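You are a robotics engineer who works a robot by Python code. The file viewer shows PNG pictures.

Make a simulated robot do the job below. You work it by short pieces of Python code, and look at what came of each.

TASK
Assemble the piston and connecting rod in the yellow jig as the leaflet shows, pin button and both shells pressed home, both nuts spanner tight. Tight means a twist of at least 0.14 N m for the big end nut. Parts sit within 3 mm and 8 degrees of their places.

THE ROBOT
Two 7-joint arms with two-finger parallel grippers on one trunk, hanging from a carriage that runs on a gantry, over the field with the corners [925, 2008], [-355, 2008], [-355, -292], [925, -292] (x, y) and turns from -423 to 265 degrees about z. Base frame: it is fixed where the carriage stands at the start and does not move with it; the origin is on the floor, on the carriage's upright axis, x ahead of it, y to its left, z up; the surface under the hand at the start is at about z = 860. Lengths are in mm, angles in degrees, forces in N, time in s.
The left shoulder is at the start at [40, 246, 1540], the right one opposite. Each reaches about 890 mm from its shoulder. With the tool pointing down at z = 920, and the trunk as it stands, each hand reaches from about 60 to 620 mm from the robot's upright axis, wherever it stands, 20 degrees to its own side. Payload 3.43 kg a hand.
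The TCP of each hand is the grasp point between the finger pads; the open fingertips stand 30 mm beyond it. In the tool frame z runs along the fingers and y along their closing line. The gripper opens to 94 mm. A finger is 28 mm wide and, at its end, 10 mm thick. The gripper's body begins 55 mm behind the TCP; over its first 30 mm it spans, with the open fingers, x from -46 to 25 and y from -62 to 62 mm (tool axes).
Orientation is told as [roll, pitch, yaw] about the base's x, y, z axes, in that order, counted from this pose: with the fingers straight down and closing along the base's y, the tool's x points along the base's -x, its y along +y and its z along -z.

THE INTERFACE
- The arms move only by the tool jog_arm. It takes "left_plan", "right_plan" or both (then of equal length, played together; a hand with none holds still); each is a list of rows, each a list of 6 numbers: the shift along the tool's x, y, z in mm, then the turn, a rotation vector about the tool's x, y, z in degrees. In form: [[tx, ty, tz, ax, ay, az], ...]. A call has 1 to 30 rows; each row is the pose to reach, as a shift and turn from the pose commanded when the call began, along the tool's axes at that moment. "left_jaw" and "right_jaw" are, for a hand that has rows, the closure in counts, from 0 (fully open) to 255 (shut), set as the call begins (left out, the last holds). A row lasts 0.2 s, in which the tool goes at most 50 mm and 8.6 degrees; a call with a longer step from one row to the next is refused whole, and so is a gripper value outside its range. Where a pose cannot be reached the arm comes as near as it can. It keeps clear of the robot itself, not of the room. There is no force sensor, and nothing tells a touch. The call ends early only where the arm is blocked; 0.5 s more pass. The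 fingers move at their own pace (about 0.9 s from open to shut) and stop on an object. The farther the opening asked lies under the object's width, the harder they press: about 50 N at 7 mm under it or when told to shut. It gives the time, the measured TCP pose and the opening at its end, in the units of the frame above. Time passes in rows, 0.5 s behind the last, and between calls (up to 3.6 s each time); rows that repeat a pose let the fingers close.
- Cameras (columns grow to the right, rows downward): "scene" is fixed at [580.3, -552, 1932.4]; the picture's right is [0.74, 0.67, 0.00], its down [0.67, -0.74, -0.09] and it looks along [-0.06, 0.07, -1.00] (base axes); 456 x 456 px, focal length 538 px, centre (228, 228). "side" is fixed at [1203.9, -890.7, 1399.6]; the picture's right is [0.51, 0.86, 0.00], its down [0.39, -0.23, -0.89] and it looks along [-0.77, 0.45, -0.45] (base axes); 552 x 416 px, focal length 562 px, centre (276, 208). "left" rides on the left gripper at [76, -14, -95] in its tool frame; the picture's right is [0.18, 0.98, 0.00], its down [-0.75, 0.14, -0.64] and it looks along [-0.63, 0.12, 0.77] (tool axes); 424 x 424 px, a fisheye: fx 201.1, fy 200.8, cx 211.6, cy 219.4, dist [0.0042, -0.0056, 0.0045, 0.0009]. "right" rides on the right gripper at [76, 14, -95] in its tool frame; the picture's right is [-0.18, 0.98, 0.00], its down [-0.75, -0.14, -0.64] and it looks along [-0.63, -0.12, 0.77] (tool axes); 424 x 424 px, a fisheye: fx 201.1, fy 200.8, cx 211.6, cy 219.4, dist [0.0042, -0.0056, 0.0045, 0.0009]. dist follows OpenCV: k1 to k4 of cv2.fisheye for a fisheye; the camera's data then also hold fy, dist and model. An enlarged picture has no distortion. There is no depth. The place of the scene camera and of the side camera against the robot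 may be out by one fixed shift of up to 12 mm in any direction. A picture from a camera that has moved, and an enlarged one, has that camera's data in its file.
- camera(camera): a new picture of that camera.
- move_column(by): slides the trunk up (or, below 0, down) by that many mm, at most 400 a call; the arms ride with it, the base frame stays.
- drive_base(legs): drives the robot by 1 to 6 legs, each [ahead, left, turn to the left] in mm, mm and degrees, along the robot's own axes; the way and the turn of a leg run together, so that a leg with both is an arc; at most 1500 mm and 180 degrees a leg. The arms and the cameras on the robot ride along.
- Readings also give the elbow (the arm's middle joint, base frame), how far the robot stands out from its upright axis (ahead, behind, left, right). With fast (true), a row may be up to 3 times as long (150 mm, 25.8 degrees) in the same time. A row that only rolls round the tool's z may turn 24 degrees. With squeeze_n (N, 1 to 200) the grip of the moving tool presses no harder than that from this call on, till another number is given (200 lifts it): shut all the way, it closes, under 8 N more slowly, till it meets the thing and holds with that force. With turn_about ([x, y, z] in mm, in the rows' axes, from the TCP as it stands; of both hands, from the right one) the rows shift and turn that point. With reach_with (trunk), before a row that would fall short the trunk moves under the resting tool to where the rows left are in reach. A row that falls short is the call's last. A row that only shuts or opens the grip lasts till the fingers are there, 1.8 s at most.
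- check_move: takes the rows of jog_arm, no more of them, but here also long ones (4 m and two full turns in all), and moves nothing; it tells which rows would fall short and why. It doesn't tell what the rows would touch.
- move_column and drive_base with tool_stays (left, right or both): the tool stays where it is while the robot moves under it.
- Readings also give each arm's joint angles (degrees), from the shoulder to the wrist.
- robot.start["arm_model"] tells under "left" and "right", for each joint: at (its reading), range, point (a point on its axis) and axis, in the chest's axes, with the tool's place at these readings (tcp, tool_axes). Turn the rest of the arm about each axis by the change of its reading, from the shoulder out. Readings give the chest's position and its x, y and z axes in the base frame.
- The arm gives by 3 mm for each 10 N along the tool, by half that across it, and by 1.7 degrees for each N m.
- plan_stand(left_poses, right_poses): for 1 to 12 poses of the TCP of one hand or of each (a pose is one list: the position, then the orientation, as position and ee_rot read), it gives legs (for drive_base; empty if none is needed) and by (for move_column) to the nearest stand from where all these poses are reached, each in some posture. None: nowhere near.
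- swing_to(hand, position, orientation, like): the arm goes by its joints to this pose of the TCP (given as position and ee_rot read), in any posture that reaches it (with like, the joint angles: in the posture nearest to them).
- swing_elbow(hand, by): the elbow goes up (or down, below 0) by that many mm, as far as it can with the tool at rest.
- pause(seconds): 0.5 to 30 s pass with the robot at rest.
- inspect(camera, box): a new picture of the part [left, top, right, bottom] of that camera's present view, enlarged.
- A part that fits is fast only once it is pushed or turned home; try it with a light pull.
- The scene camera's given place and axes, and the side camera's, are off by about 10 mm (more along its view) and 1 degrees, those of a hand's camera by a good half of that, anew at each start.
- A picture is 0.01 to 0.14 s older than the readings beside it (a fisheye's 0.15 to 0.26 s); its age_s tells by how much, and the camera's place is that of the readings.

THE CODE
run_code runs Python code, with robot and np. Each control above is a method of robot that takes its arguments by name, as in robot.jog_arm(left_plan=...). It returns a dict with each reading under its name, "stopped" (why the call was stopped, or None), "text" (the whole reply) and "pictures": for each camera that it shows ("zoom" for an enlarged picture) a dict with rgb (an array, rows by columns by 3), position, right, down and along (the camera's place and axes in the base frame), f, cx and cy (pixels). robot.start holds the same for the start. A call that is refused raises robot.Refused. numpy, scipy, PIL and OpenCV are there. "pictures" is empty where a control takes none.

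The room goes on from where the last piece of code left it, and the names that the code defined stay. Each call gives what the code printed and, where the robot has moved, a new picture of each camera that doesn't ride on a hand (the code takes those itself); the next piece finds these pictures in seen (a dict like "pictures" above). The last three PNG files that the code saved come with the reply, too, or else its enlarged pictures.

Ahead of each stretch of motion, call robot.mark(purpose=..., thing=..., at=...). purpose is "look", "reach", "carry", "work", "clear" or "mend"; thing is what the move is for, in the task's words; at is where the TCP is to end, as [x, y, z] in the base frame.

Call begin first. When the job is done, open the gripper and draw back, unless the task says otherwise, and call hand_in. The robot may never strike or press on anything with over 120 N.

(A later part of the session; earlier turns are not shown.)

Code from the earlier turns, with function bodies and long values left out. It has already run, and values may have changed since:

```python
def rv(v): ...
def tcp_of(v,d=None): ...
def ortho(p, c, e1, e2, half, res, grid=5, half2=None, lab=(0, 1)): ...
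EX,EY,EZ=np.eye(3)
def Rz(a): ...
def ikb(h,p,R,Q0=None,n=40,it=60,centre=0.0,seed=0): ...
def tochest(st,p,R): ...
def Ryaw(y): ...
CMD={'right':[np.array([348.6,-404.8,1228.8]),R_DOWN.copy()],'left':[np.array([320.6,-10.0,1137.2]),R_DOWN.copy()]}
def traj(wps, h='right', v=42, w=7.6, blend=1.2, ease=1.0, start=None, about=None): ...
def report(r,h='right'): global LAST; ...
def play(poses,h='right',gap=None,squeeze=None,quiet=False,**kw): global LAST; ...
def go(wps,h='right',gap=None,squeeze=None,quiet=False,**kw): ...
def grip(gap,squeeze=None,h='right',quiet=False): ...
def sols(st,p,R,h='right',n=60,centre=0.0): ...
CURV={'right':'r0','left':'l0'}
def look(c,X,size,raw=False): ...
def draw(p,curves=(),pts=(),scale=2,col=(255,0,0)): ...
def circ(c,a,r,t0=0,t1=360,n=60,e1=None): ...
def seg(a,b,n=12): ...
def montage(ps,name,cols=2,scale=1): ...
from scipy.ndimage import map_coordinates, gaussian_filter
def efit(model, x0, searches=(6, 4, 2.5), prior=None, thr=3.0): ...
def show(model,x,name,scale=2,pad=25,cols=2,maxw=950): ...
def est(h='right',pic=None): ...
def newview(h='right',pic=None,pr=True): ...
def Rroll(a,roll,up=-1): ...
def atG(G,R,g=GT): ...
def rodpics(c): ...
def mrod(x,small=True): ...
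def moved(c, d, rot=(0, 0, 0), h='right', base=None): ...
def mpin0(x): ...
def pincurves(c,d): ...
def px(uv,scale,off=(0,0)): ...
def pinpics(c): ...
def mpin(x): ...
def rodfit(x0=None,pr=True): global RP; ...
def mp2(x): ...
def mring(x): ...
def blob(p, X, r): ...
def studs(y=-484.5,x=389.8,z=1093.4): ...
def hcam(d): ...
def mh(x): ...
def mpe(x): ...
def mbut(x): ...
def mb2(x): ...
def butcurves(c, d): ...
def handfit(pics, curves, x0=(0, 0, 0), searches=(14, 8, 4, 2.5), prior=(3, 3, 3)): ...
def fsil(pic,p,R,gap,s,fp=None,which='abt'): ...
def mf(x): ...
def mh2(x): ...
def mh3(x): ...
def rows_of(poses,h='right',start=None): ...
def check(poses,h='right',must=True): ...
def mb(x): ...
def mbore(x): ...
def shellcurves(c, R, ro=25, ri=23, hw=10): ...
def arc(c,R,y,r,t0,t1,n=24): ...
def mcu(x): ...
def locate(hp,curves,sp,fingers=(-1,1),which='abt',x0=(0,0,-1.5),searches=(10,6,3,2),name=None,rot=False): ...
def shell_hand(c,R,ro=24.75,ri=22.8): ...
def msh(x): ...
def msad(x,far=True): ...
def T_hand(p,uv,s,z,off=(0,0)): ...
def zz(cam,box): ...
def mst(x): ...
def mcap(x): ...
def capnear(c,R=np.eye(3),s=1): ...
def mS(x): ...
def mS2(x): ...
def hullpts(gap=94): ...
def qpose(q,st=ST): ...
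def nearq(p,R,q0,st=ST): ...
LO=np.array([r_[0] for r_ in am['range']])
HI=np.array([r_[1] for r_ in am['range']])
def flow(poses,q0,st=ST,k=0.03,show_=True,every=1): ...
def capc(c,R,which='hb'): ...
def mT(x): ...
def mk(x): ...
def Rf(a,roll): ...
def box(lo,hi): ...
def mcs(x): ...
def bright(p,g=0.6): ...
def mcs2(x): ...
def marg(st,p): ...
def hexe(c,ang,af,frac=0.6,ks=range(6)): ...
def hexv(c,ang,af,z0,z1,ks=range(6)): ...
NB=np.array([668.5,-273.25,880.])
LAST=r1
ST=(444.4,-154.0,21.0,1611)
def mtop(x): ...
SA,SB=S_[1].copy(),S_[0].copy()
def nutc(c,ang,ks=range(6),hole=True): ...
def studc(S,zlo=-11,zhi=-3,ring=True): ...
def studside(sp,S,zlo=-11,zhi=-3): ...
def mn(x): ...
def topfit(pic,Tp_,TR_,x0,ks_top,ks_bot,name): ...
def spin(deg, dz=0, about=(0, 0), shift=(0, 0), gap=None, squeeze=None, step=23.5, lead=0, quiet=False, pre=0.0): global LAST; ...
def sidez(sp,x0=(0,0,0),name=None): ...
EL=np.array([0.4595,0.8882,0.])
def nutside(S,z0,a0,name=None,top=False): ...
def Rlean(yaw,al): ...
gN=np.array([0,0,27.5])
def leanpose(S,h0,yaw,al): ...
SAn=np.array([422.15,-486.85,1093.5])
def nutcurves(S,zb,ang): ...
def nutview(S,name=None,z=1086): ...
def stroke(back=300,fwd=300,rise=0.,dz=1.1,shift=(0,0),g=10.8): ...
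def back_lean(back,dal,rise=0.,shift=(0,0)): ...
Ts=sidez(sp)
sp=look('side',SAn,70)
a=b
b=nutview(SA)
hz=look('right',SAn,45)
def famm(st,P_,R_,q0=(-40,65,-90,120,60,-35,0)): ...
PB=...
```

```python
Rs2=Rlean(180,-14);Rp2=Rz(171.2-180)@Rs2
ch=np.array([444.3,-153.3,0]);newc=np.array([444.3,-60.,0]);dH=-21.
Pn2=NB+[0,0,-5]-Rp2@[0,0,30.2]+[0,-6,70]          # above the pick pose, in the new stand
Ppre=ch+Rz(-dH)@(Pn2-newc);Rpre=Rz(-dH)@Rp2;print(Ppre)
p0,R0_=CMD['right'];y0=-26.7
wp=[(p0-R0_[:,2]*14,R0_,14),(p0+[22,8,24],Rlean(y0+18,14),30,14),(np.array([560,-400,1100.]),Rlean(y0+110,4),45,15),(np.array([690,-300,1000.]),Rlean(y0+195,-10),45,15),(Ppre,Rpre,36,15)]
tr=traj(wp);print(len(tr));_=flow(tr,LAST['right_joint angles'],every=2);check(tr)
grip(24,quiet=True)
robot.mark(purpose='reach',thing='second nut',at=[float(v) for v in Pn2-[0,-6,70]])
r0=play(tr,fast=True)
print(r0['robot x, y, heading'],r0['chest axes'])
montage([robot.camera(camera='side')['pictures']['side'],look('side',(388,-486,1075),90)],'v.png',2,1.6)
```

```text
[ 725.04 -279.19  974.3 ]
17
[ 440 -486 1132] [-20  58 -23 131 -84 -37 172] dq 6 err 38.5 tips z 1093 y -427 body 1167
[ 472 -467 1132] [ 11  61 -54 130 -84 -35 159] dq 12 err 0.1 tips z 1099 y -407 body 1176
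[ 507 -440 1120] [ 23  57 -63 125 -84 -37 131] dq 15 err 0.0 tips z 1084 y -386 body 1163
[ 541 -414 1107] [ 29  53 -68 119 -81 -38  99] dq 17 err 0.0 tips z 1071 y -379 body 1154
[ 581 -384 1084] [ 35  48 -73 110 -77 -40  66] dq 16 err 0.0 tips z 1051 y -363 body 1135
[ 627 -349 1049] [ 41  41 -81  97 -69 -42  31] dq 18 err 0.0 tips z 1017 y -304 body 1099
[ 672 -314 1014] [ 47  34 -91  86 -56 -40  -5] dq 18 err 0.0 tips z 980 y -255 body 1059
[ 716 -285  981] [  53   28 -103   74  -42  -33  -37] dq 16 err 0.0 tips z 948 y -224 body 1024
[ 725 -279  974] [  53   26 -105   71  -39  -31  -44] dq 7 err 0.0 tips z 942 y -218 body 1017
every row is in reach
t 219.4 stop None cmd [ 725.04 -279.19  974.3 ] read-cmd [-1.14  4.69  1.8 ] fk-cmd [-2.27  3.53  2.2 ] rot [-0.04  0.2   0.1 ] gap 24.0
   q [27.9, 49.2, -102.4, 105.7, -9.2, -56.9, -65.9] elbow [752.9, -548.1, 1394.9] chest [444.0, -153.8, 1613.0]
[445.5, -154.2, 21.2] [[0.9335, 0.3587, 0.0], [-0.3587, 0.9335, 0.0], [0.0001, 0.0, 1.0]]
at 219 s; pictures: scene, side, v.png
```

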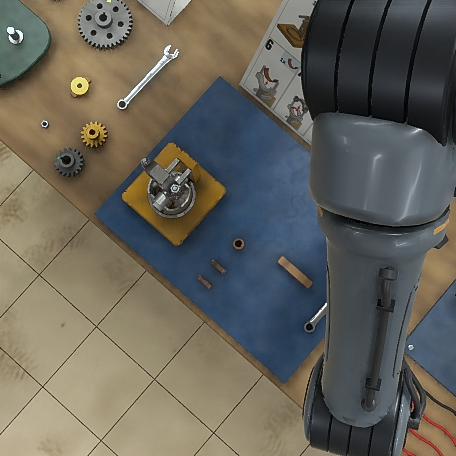

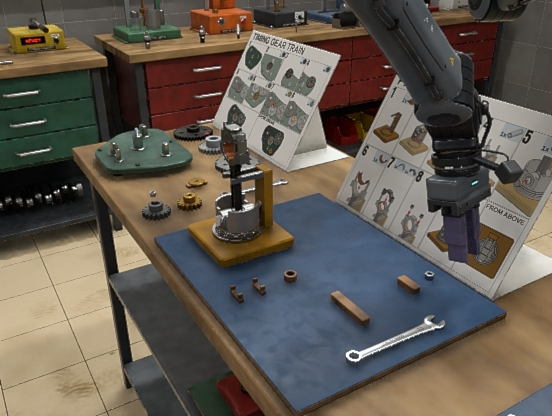

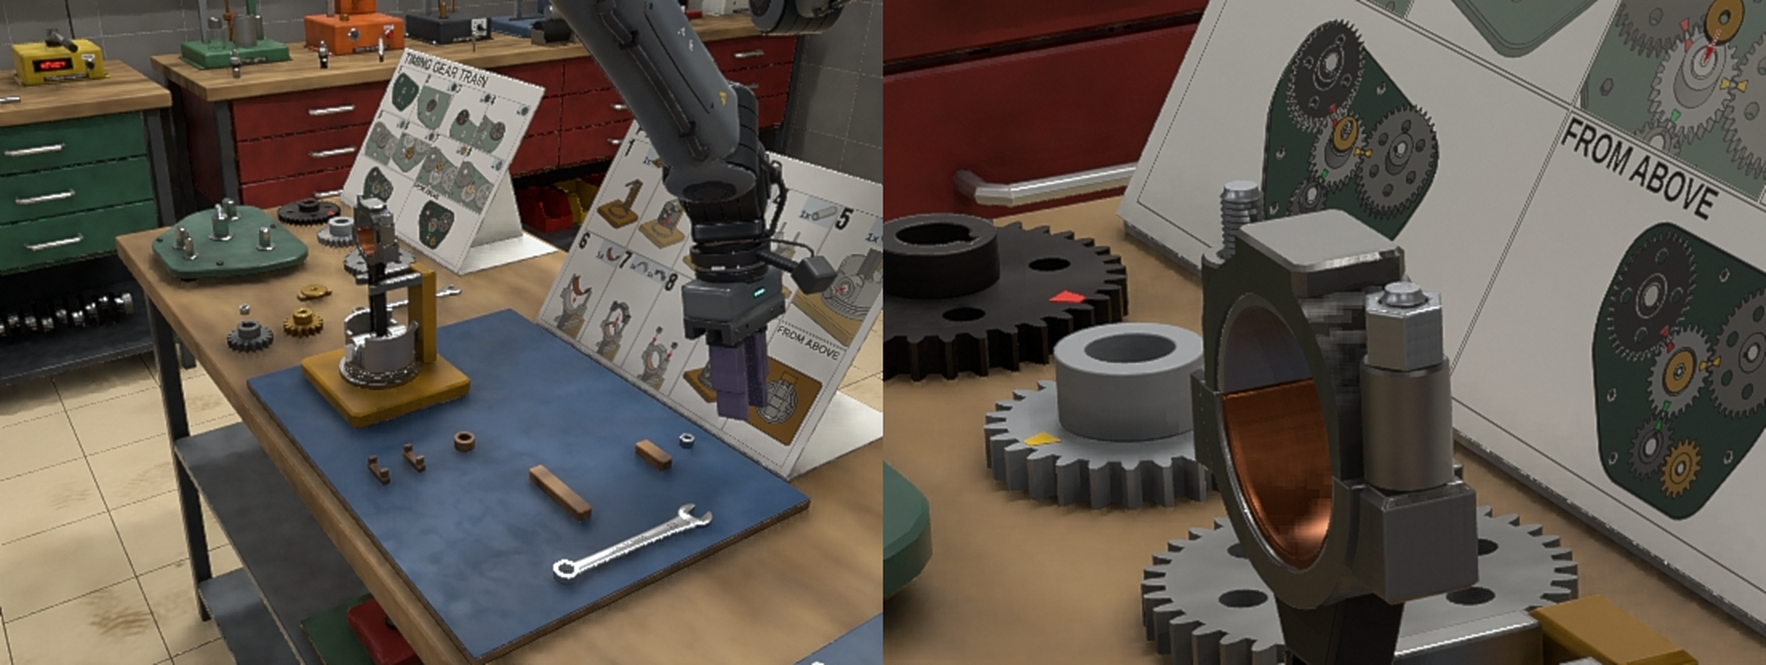

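```python
S_,a,b=studs(y=-486,x=388.8);SA,SB=S_[1].copy(),S_[0].copy()
def heading(r): A=np.array(r['chest axes']);return np.degrees(np.arctan2(A[0,1],A[0,0]))
r1=robot.drive_base(legs=[[17.0,92.5,-21.0]])
dh=np.mean([r1['right_ee_rot'][2]-r0['right_ee_rot'][2],heading(r1)-heading(r0)]) if abs(r1['right_ee_rot'][2]-r0['right_ee_rot'][2])<180 else np.mean([r1['right_ee_rot'][2]-r0['right_ee_rot'][2]-360,heading(r1)-heading(r0)])
c0=np.array(r0['chest position']);c1=np.array(r1['chest position']);c1[2]=c0[2]
CMD['right']=[c1+Rz(dh)@(CMD['right'][0]-c0),Rz(dh)@CMD['right'][1]];ST=(c1[0],c1[1],heading(r1),1611);print(dh,ST,r1['stopped'],r1['left_position'])
report(r1);hp=newview();Tp,TR=tcp_of(CURV['right'])
for al in(-14,-17):
    P_,R_=leanpose(SB,1089,180,al);print(al,famm(ST,P_,R_))
```

```text
stud [ 355.05 -485.09 1093.32] 0.10
stud [ 421.81 -487.2  1093.5 ] 0.14
-21.171165151832074 (np.float64(442.8), np.float64(-58.8), np.float64(-0.022918310582923086), 1611) None [763.5, -69.2, 1208.8]
t 221.1 stop None cmd [ 659.59 -277.22  974.3 ] read-cmd [-0.59  3.92  1.3 ] fk-cmd [0.54 4.75 1.17] rot [ 0.11  0.08 -0.  ] gap 24.0
   q [27.9, 49.2, -102.3, 105.7, -9.2, -56.9, -65.8] elbow [591.9, -540.5, 1392.0] chest [442.8, -58.8, 1611.7]
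r73 est [ 659.7  -273.33  975.66] est-cmd [0.11 3.9  1.36] [0.06 0.08 0.05]
-14 (np.float64(22.91851814964732), array([ -31.55,   84.02, -100.41,  117.9 ,   61.08,  -18.94, -118.54]))
-17 (np.float64(18.59235346637702), array([ -33.51,   81.93, -100.05,  115.8 ,   65.41,  -16.94, -119.68]))
at 221 s; pictures: scene, side, 714_zoom.png, 715_zoom.png
```

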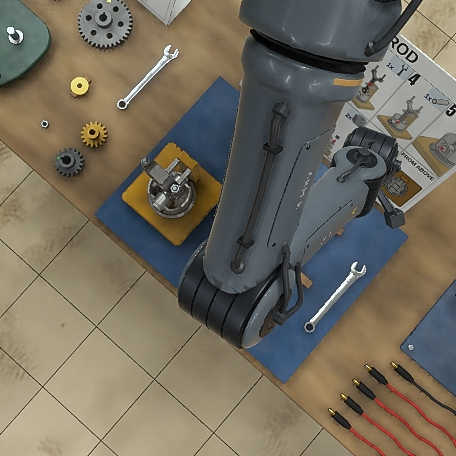

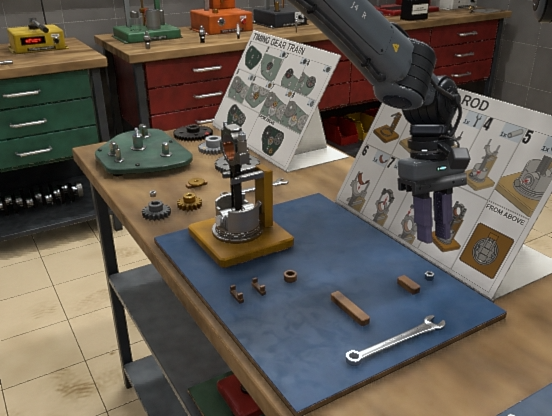

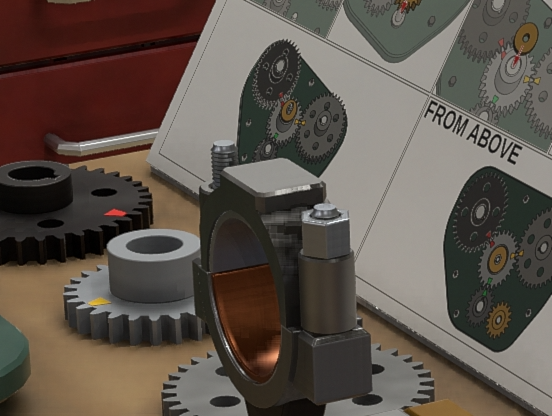

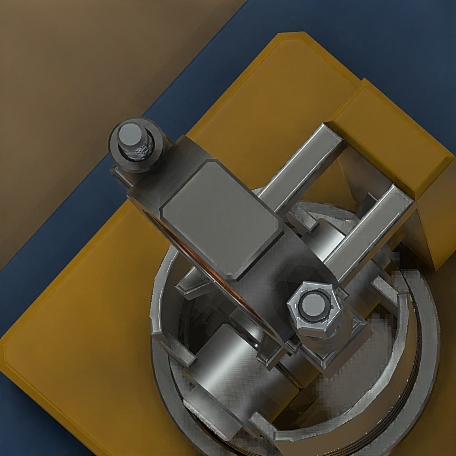

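```python
Ppick=np.array([668.5,-273.25,878.0])-Rp2@gN
tgt=Ppick+[0,0,13]-[0.5,3.3,0.6]
go([(tgt+[0,0,14],Rp2,22),(tgt+[0,0,2],Rp2,10),(tgt,Rp2,1.5)])
hp=newview();hz=look('right',NB+[0,0,3],50);sp=look('side',NB+[0,0,8],70)
def near(sp): 
    Tp,TR=tcp_of(CURV['right']);return (1 if TR[:,1]@(sp['position']-Tp)>0 else -1,)
T=locate(hz,nutc(NB,21.2),sp,name='loc.png',x0=(0.3,-0.3,-1),which='abt',fingers=near(sp),searches=(14,10,6,3))
print('need',Ppick-T)
montage([hp,hz,sp],'v.png',3,1.2)
```

```text
t 222.4 stop None cmd [ 661.43 -275.53  917.08] read-cmd [0.17 4.83 1.92] fk-cmd [0.26 4.46 0.97] rot [ 0.11  0.08 -0.18] gap 24.0
   q [26.0, 42.6, -104.3, 92.8, -4.4, -50.9, -67.6] elbow [594.7, -512.6, 1366.0] chest [442.8, -58.5, 1611.7]
r74 est [ 661.54 -271.21  918.68] est-cmd [0.12 4.32 1.6 ] [ 0.05  0.06 -0.16]
fit [ 0.85  0.39 -0.91] sd [0.05 0.04 0.13] n 110 med 0.36
TCP [ 662.39 -270.83  917.77] minus cmd [0.97 4.71 0.69]
need [ -0.47  -1.41 -13.09]
at 222 s; pictures: scene, side, loc.png, v.png
```

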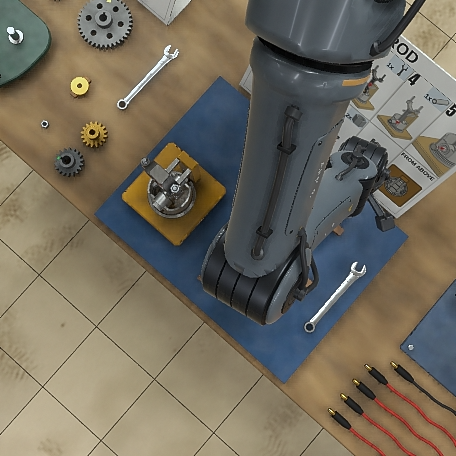

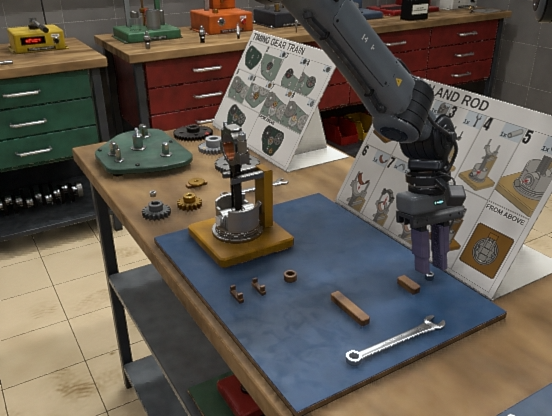

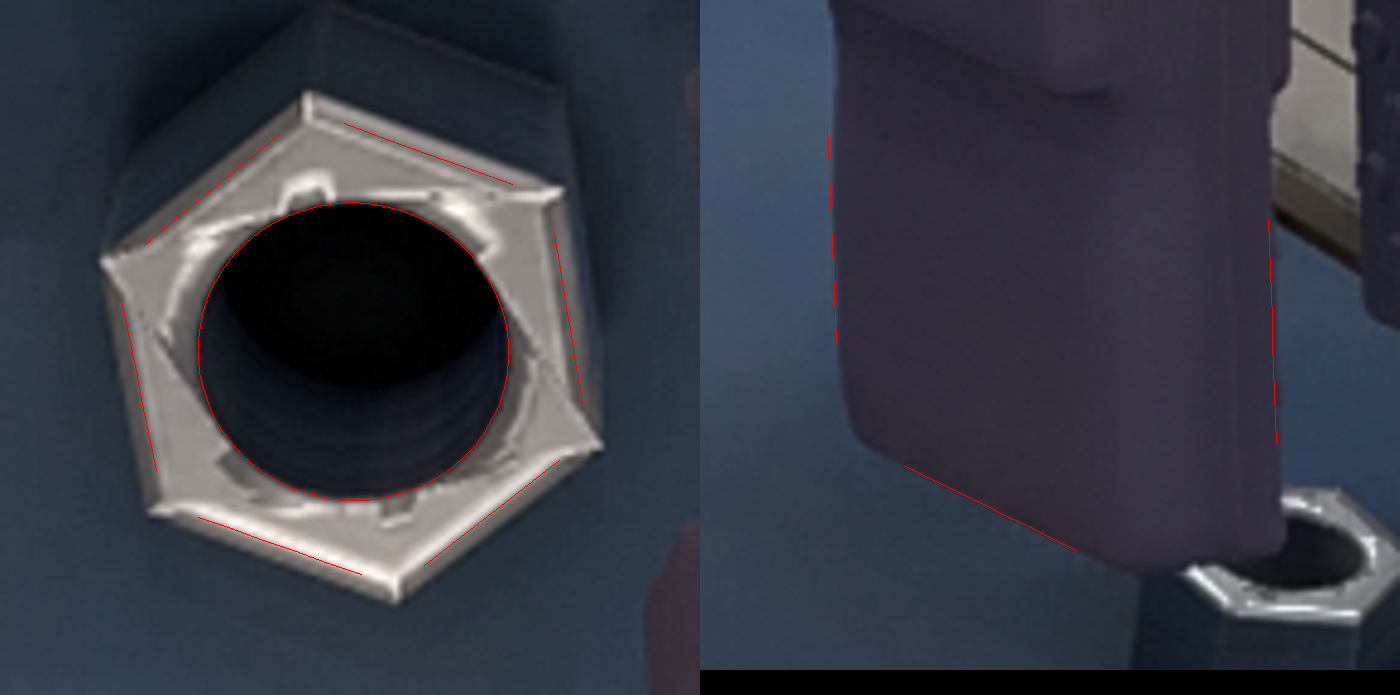

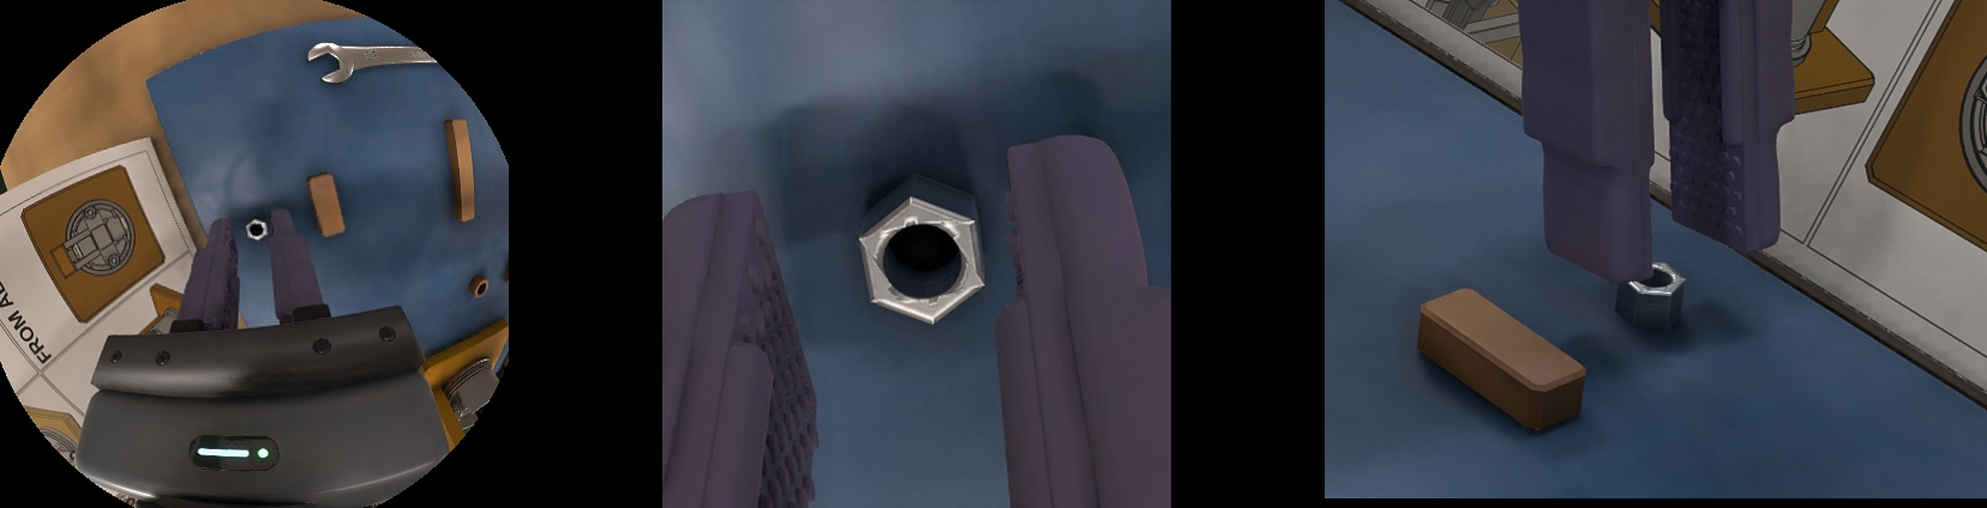

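```python
tgt=CMD['right'][0]+Ppick-T+[0,0,0.3]
go([(tgt+[0,0,2],Rp2,7),(tgt,Rp2,2)],quiet=True)
grip(10.4,30)
hp=newview();hz=look('right',NB+[0,0,3],40);sp=look('side',NB+[0,0,5],70)
T=locate(hz,[circ(NB-[0,0,.3],EZ,4.3)]+hexe(NB,21.2,12.2,.7,[0,2,3,5]),sp,name='loc.png',x0=(0.8,0.3,-0.9),which='abt',fingers=near(sp),searches=(14,10,6,3))
Tp,TR=tcp_of(CURV['right']);nutT=TR.T@(NB-T);nutAx=TR.T@EZ;print('nut top in tool',nutT,'tip',T+TR@[0,0,30.2]);hz0=hz
```

```text
t 224.4 stop None cmd [ 660.96 -276.94  904.29] read-cmd [-0.66  5.14  1.21] fk-cmd [0.58 4.52 0.8 ] rot [ 0.11  0.08 -0.18] gap 12.6
   q [25.5, 41.2, -104.7, 89.7, -3.5, -49.2, -67.8] elbow [595.1, -507.8, 1363.8] chest [442.8, -58.5, 1611.7]
r75 est [ 660.74 -272.93  905.31] est-cmd [-0.22  4.01  1.02] [ 0.06  0.09 -0.12]
fit [ 1.33  0.54 -0.57] sd [0.06 0.04 0.12] n 88 med 0.50
TCP [ 662.07 -272.39  904.74] minus cmd [1.12 4.55 0.45]
nut top in tool [ 0.35 -0.13 25.58] tip [ 669.25 -273.5   875.43]
at 224 s; pictures: scene, side, loc.png
```

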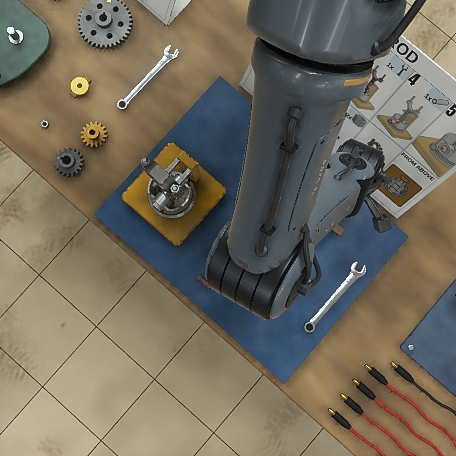

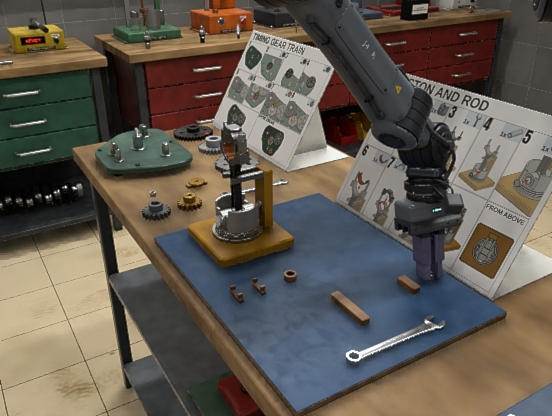

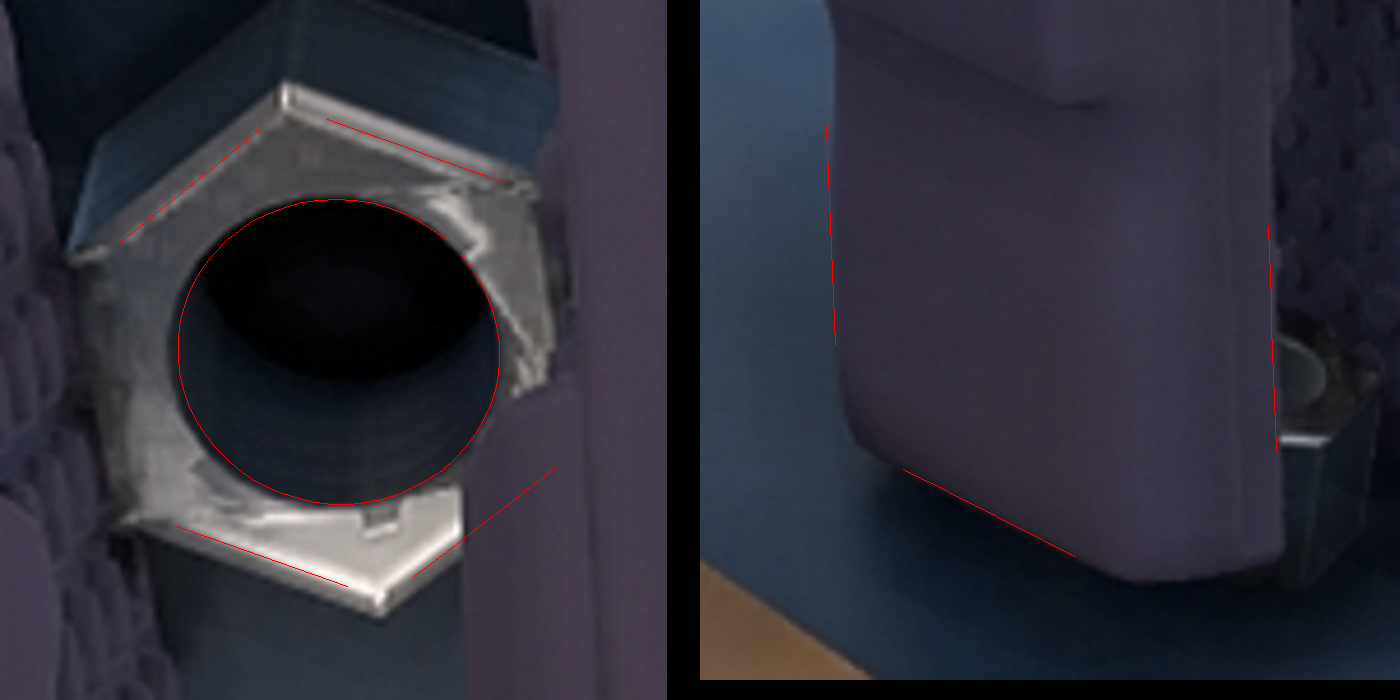

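```python
p0=CMD['right'][0].copy();Rs2=Rlean(180,-14)
pe=SB+[0,0,17]-Rs2@nutT-[0.3,2.5,0.6]
wp=[(p0+[0,-2,16],Rp2,18),(p0+[-20,-22,62],Rp2,40),(np.array([440,-440,1143.]),Rs2,45),(pe+[6,4,8],Rs2,38),(pe+[0,0,3.5],Rs2,9),(pe+[0,0,.8],Rs2,2.5),(pe,Rs2,0.8)]
tr=traj(wp);print(len(tr));check(tr)
robot.mark(purpose='carry',thing='second nut',at=[float(v) for v in SB+[0,0,2]-Rs2@nutT])
play(tr);print(LAST["right joints allow a turn about the tool's z of"])
hp=newview();X_=SB+[0,0,4];hz=look('right',X_,50);sp=look('side',X_,70)
print('stud side shift',studside(sp,SB,-7,-2.5))
montage([hp,bright(hz,.8),sp],'v.png',3,1.2)
```

```text
16
every row is in reach
t 228.0 stop None cmd [ 348.23 -487.72 1134.46] read-cmd [1.27 4.92 2.74] fk-cmd [2.18 4.93 1.27] rot [-0.1   0.1  -0.02] gap 12.6
   q [-12.5, 85.3, -122.2, 120.7, 64.5, -19.1, -119.6] elbow [455.4, -642.8, 1563.8] chest [442.8, -58.5, 1612.1]
[290.0, -50.0]
r76 est [ 349.94 -483.33 1136.55] est-cmd [1.71 4.4  2.09] [-0.08  0.04 -0.05]
fit [-0.17] sd [0.07] n 24 med 0.21
stud side shift -0.17233365674919637
at 228 s; pictures: scene, side, v.png
```

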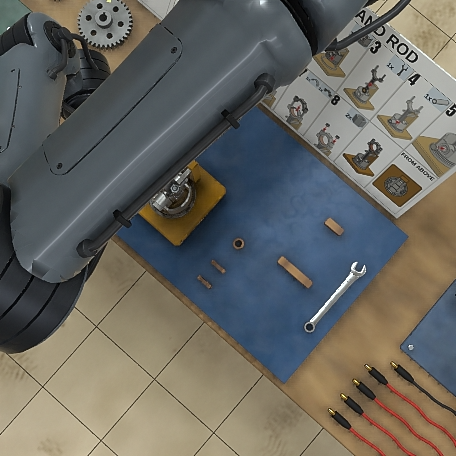

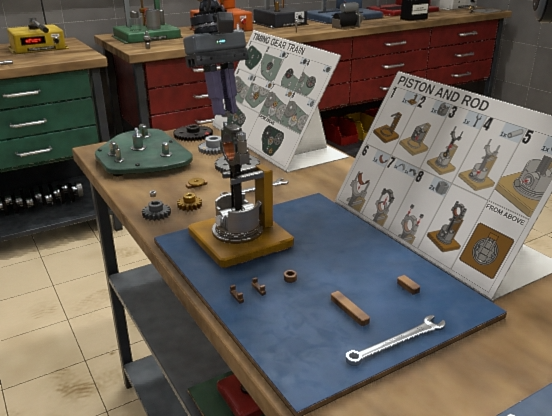

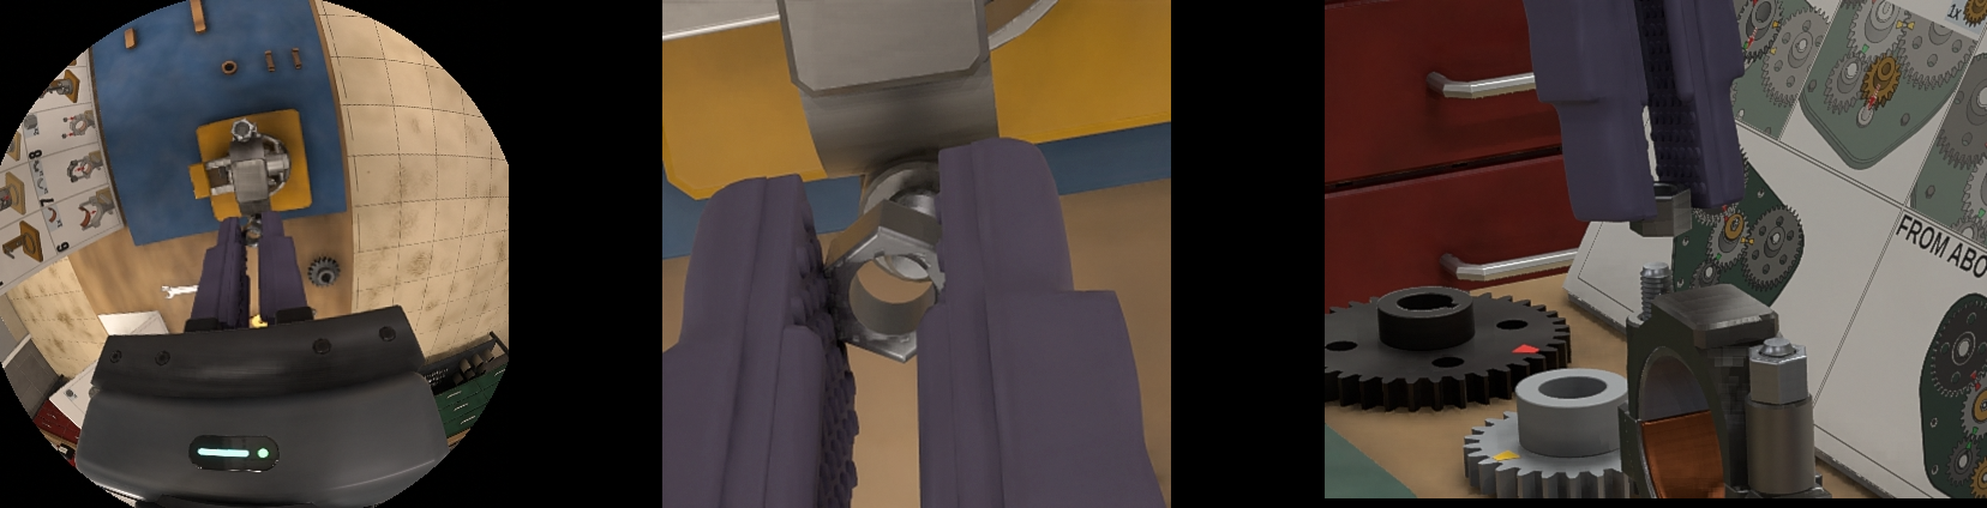

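```python
Tp,TR=tcp_of(CURV['right']);h6=look('right',SB+[0,0,6],30);s6=look('side',SB+[0,0,6],40)
for q in(h6,hz): q['_g']=gaussian_filter(q['rgb'].astype(np.float32),(1,1,0))
cm=(SA+SB)/2;um=(SA-SB);um[2]=0;um/=np.linalg.norm(um);wm=np.cross(EZ,um);ct=np.array([cm[0],cm[1],1092.65])
def mB(x):
    q=dict(h6);q['position']=h6['position']+x[:3];q2=dict(hz);q2['position']=hz['position']+x[:3];c=Tp+x[:3]+TR@(nutT+[x[3],x[4],x[5]])
    o=[(q,circ(SB,EZ,2.9,100,200,e1=EX)),(q2,seg(ct-um*13.05-wm*7,ct-um*13.05+wm*7))]+[(q2,seg(ct-um*10+s*wm*10.1,ct-um*0+s*wm*10.1)) for s in(-1,1)]
    o+=[(q,circ(c-[0,0,.3],EZ,4.33)),(q,circ(c-[0,0,9.7],EZ,4.33,120,240,e1=EX))]
    o+=[(s6,c_) for c_ in hexe(c-[0,0,9.8],30,13,.7,[4,5,0])+hexv(c,30,13,-9,-5,[3,0])+hexv(c,30,13,-9,-2,[5])]
    o+=fsil(sp,Tp+x[:3],TR,LAST['right_finger_gap'],near(sp)[0],which='abt')
    return o
x=efit(mB,[0.3,0,-0.6,0,0,0],(14,10,6,4,3),prior=(2,2,2,.6,.3,.6),thr=1.);show(mB,x,'loc.png',maxw=480,cols=4)
T=Tp+x[:3];nutT2=nutT+x[3:6];cn=T+TR@nutT2;print('T-cmd',T-CMD['right'][0],'nut-stud',cn-SB,nutT2)
a=ortho(bright(s6,.7),SB+[0,0,6],EL,EZ,14,0.035,grid=1);a.save('v.png');print(SB@EL,cn@EL)
```

```text
fit [ 0.48 -0.14 -0.04  0.56  0.18 -0.89] sd [0.04 0.03 0.1  0.11 0.03 0.17] n 199 med 0.20
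T-cmd [2.19 4.26 2.05] nut-stud [ 2.21  1.54 19.45] [ 0.91  0.05 24.68]
-267.7132765312337 -265.32822789205306
at 228 s; pictures: loc.png, v.png
```

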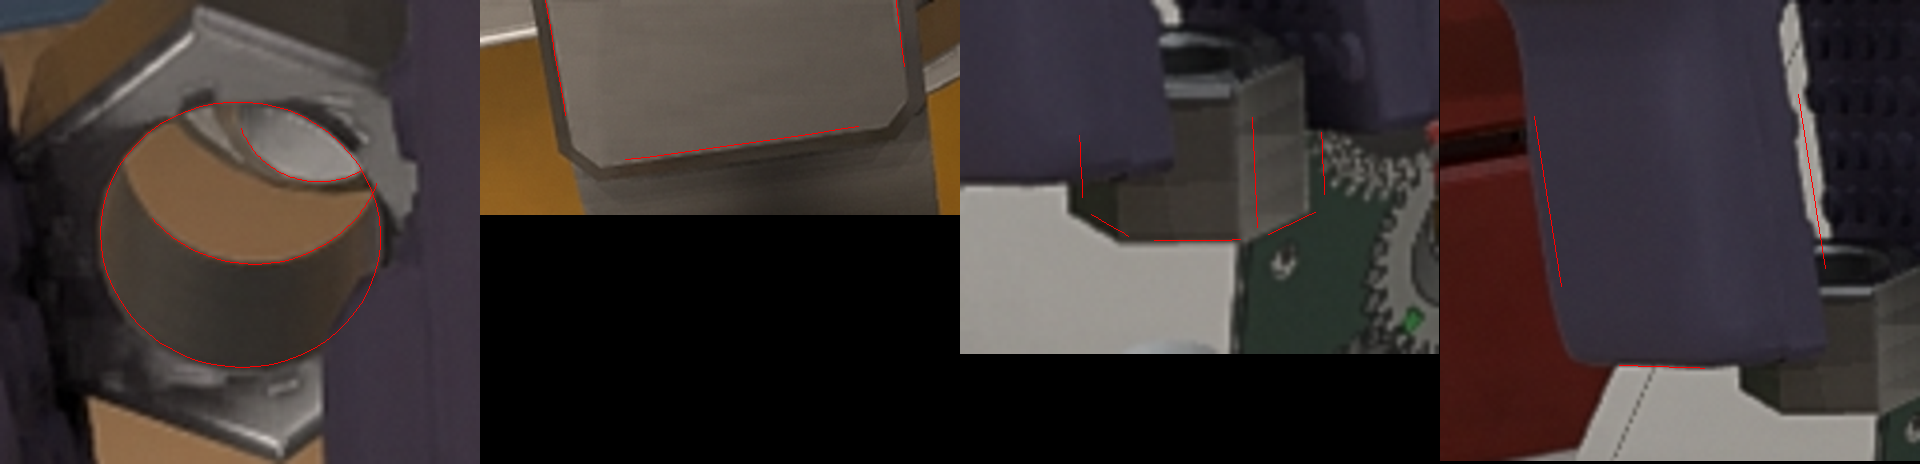

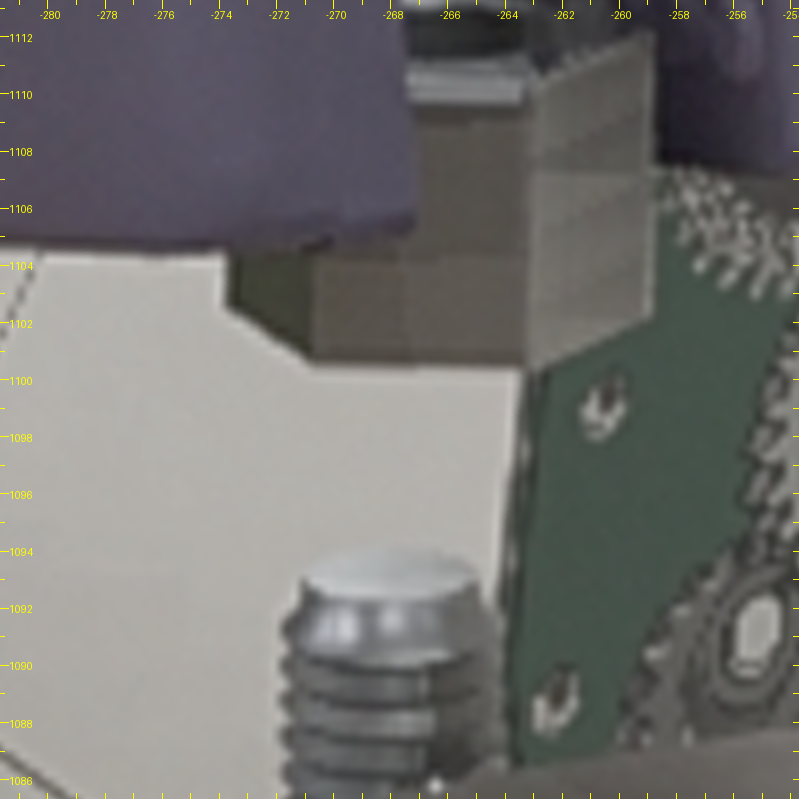

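```python
r=robot.pause(seconds=0.5);report(r);hp=newview();hz=look('right',SB+[0,0,4],50);sp=look('side',SB+[0,0,4],70)
Tp,TR=tcp_of(CURV['right']);h6=look('right',SB+[0,0,6],30);s6=look('side',SB+[0,0,6],40)
for q in(h6,hz): q['_g']=gaussian_filter(q['rgb'].astype(np.float32),(1,1,0))
x=efit(mB,[-0.3,-0.6,-0.3,0.3,0.18,-0.6],(8,6,4,3),prior=(2,2,2,.6,.3,.6),thr=1.);show(mB,x,'loc.png',maxw=480,cols=4)
T=Tp+x[:3];nutT2=nutT+x[3:6];cn=T+TR@nutT2;print('T-cmd',T-CMD['right'][0],'nut-stud',cn-SB,nutT2)
a=ortho(bright(s6,.7),SB+[0,0,6],EL,EZ,14,0.035,grid=1);a.save('v.png');print(SB@EL,cn@EL)
```

```text
t 228.5 stop None cmd [ 348.23 -487.72 1134.46] read-cmd [1.27 5.02 2.74] fk-cmd [2.18 4.93 1.27] rot [-0.1   0.1  -0.02] gap 12.6
   q [-12.5, 85.3, -122.2, 120.7, 64.5, -19.1, -119.6] elbow [455.4, -642.8, 1563.8] chest [442.8, -58.5, 1612.1]
r77 est [ 349.93 -483.29 1136.55] est-cmd [1.7  4.43 2.1 ] [-0.08  0.04 -0.05]
fit [-0.12 -0.63 -0.05  0.39  0.15 -0.65] sd [0.04 0.03 0.1  0.08 0.03 0.12] n 232 med 0.16
T-cmd [1.59 3.8  2.05] nut-stud [ 1.49  1.11 19.16] [ 0.73  0.02 24.93]
-267.7132765312337 -266.0433556017249
at 229 s; pictures: scene, side, loc.png, v.png
```

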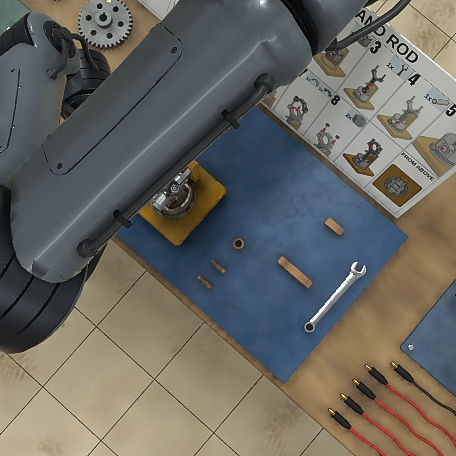

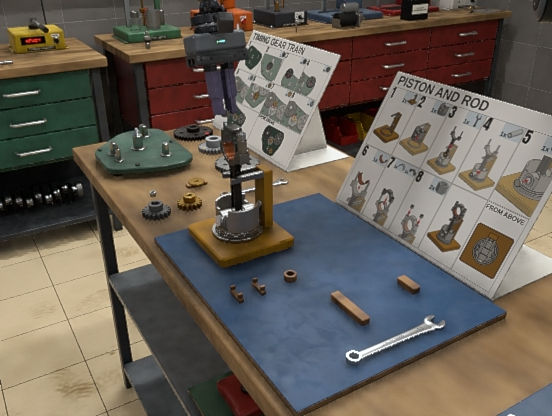

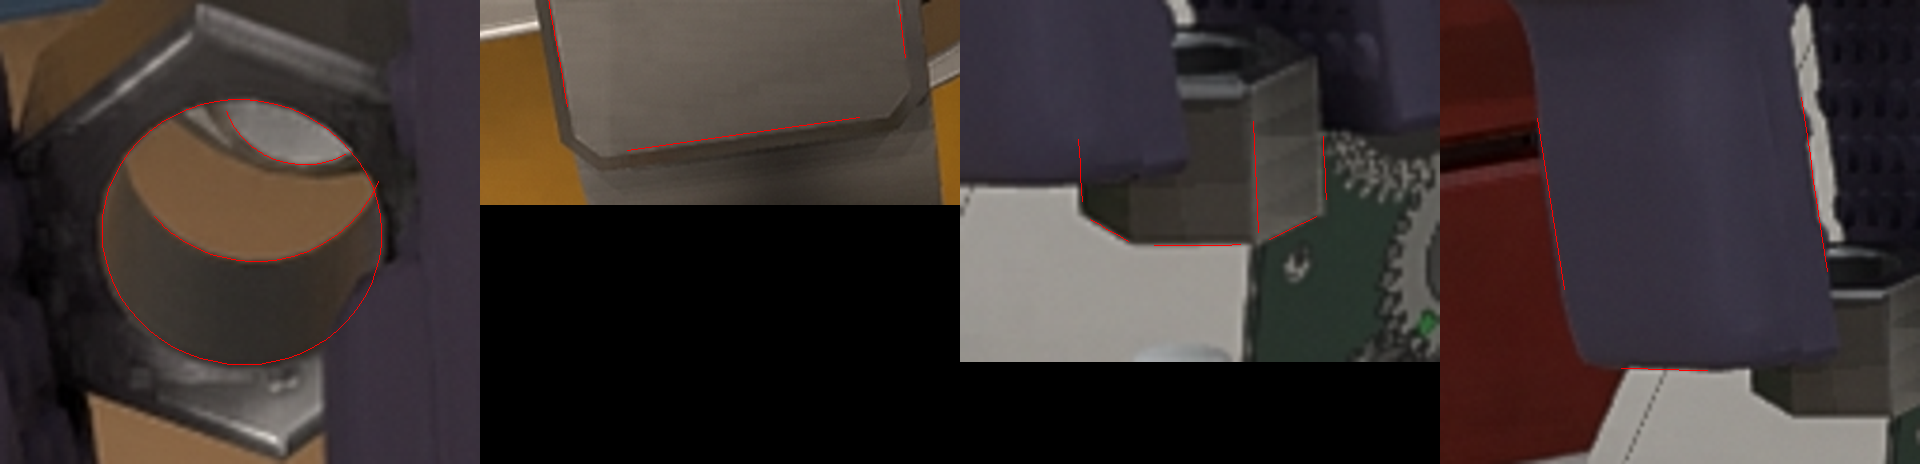

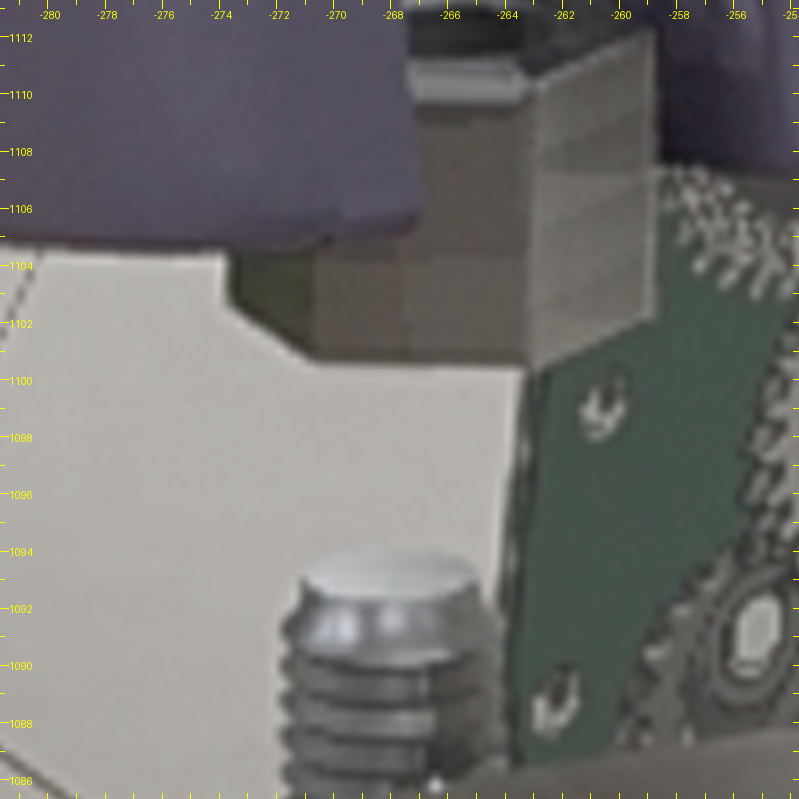

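```python
p0,R0_=CMD['right'];tgt=p0+[-1.45,-1.08,-12.0]
play([(tgt+[0,0,8.5],R0_),(tgt+[0,0,5],R0_),(tgt+[0,0,3],R0_),(tgt+[0,0,1.5],R0_),(tgt,R0_)])
hp=newview();h6=look('right',SB,30);s6=look('side',SB+[0,0,0],40)
a=ortho(bright(s6,.7),SB,EL,EZ,14,0.035,grid=1);montage([a,draw(bright(h6,.8),scale=1.85)],'v.png',2)
```

```text
t 230.0 stop None cmd [ 346.78 -488.8  1122.46] read-cmd [1.32 5.3  2.14] fk-cmd [0.94 4.61 1.28] rot [-0.1   0.1  -0.02] gap 12.6
   q [-12.4, 83.6, -121.7, 118.4, 64.0, -19.8, -118.4] elbow [451.6, -640.7, 1553.4] chest [442.8, -58.6, 1612.1]
r78 est [ 347.93 -484.11 1123.83] est-cmd [1.15 4.7  1.37] [-0.1   0.05 -0.01]
at 230 s; pictures: scene, side, v.png
```

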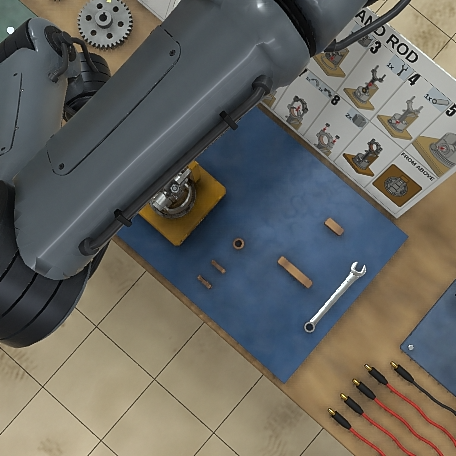

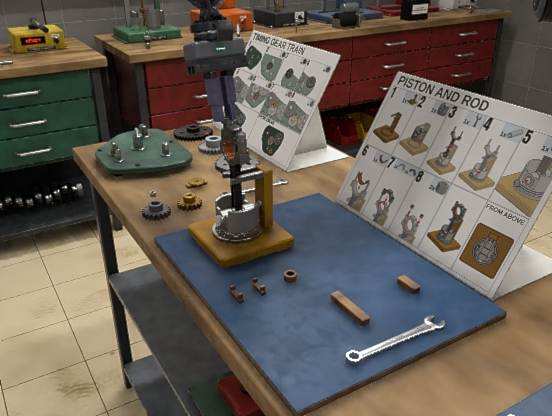

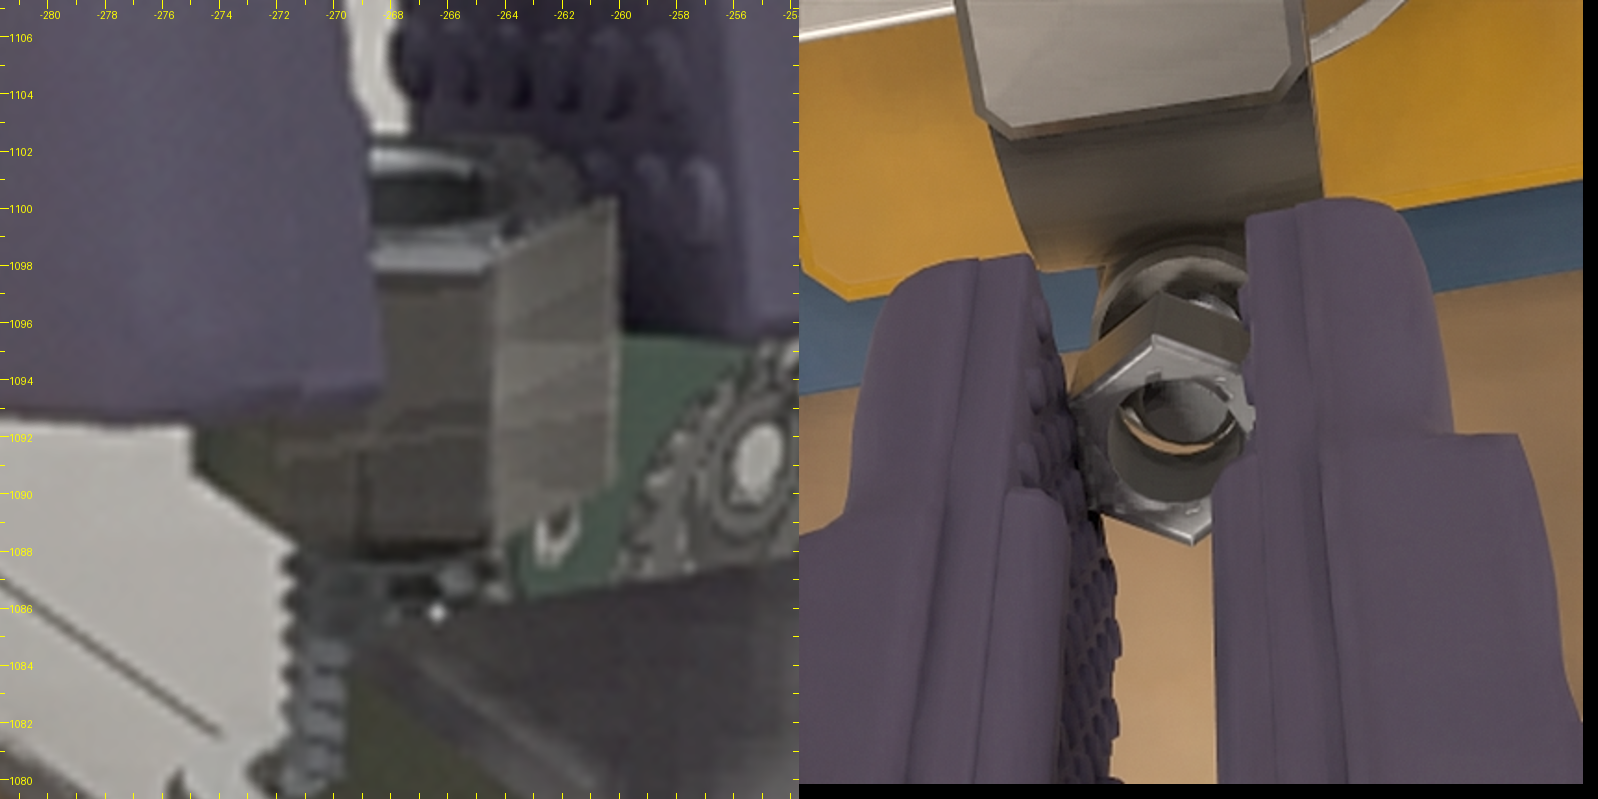

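```python
p0,R0_=CMD['right']
play([(p0+[0,0,-2.5],R0_),(p0+[0,0,-4.5],R0_),(p0+[0,0,-5.7],R0_)])
robot.mark(purpose='work',thing='second nut',at=[348,-485,1117])
spin(270,dz=1.3,pre=0.2)
hp=newview();sp=look('side',SB,70);Ts=sidez(sp);print(Ts,Ts-CMD['right'][0],'tip',Ts+tcp_of(CURV['right'])[1]@[0,0,30.2])
h6=look('right',SB,40);b=nutview(SB);montage([b,draw(bright(h6,.8),scale=1.85)],'v.png',2)
```

```text
t 230.9 stop None cmd [ 346.78 -488.8  1116.76] read-cmd [1.12 4.4  1.94] fk-cmd [1.33 5.72 2.05] rot [-0.19 -0.    0.05] gap 12.6
   q [-12.3, 82.9, -121.4, 117.7, 63.7, -20.2, -118.0] elbow [449.7, -639.4, 1549.8] chest [443.0, -58.5, 1612.1]
t 233.9 stop None cmd [ 347.09 -488.8  1115.49] read-cmd [0.41 4.9  2.11] fk-cmd [0.24 2.93 2.94] rot [0.2 0.3 0.2] gap 13.1
   q [-19.1, 83.8, -113.7, 117.7, 61.8, -19.4, 152.1] elbow [450.2, -641.4, 1555.0] chest [443.1, -59.5, 1611.7]
   allow [20.0, -320.0]
r79 est [ 347.68 -485.04 1118.3 ] est-cmd [0.59 3.76 2.81] [0.2  0.32 0.23]
fit [-1.01 -0.25] sd [0.09 0.1 ] n 28 med 0.25
[ 347.22 -485.94 1118.05] [0.13 2.87 2.56] tip [ 354.36 -485.8  1088.71]
at 234 s; pictures: scene, side, v.png
```

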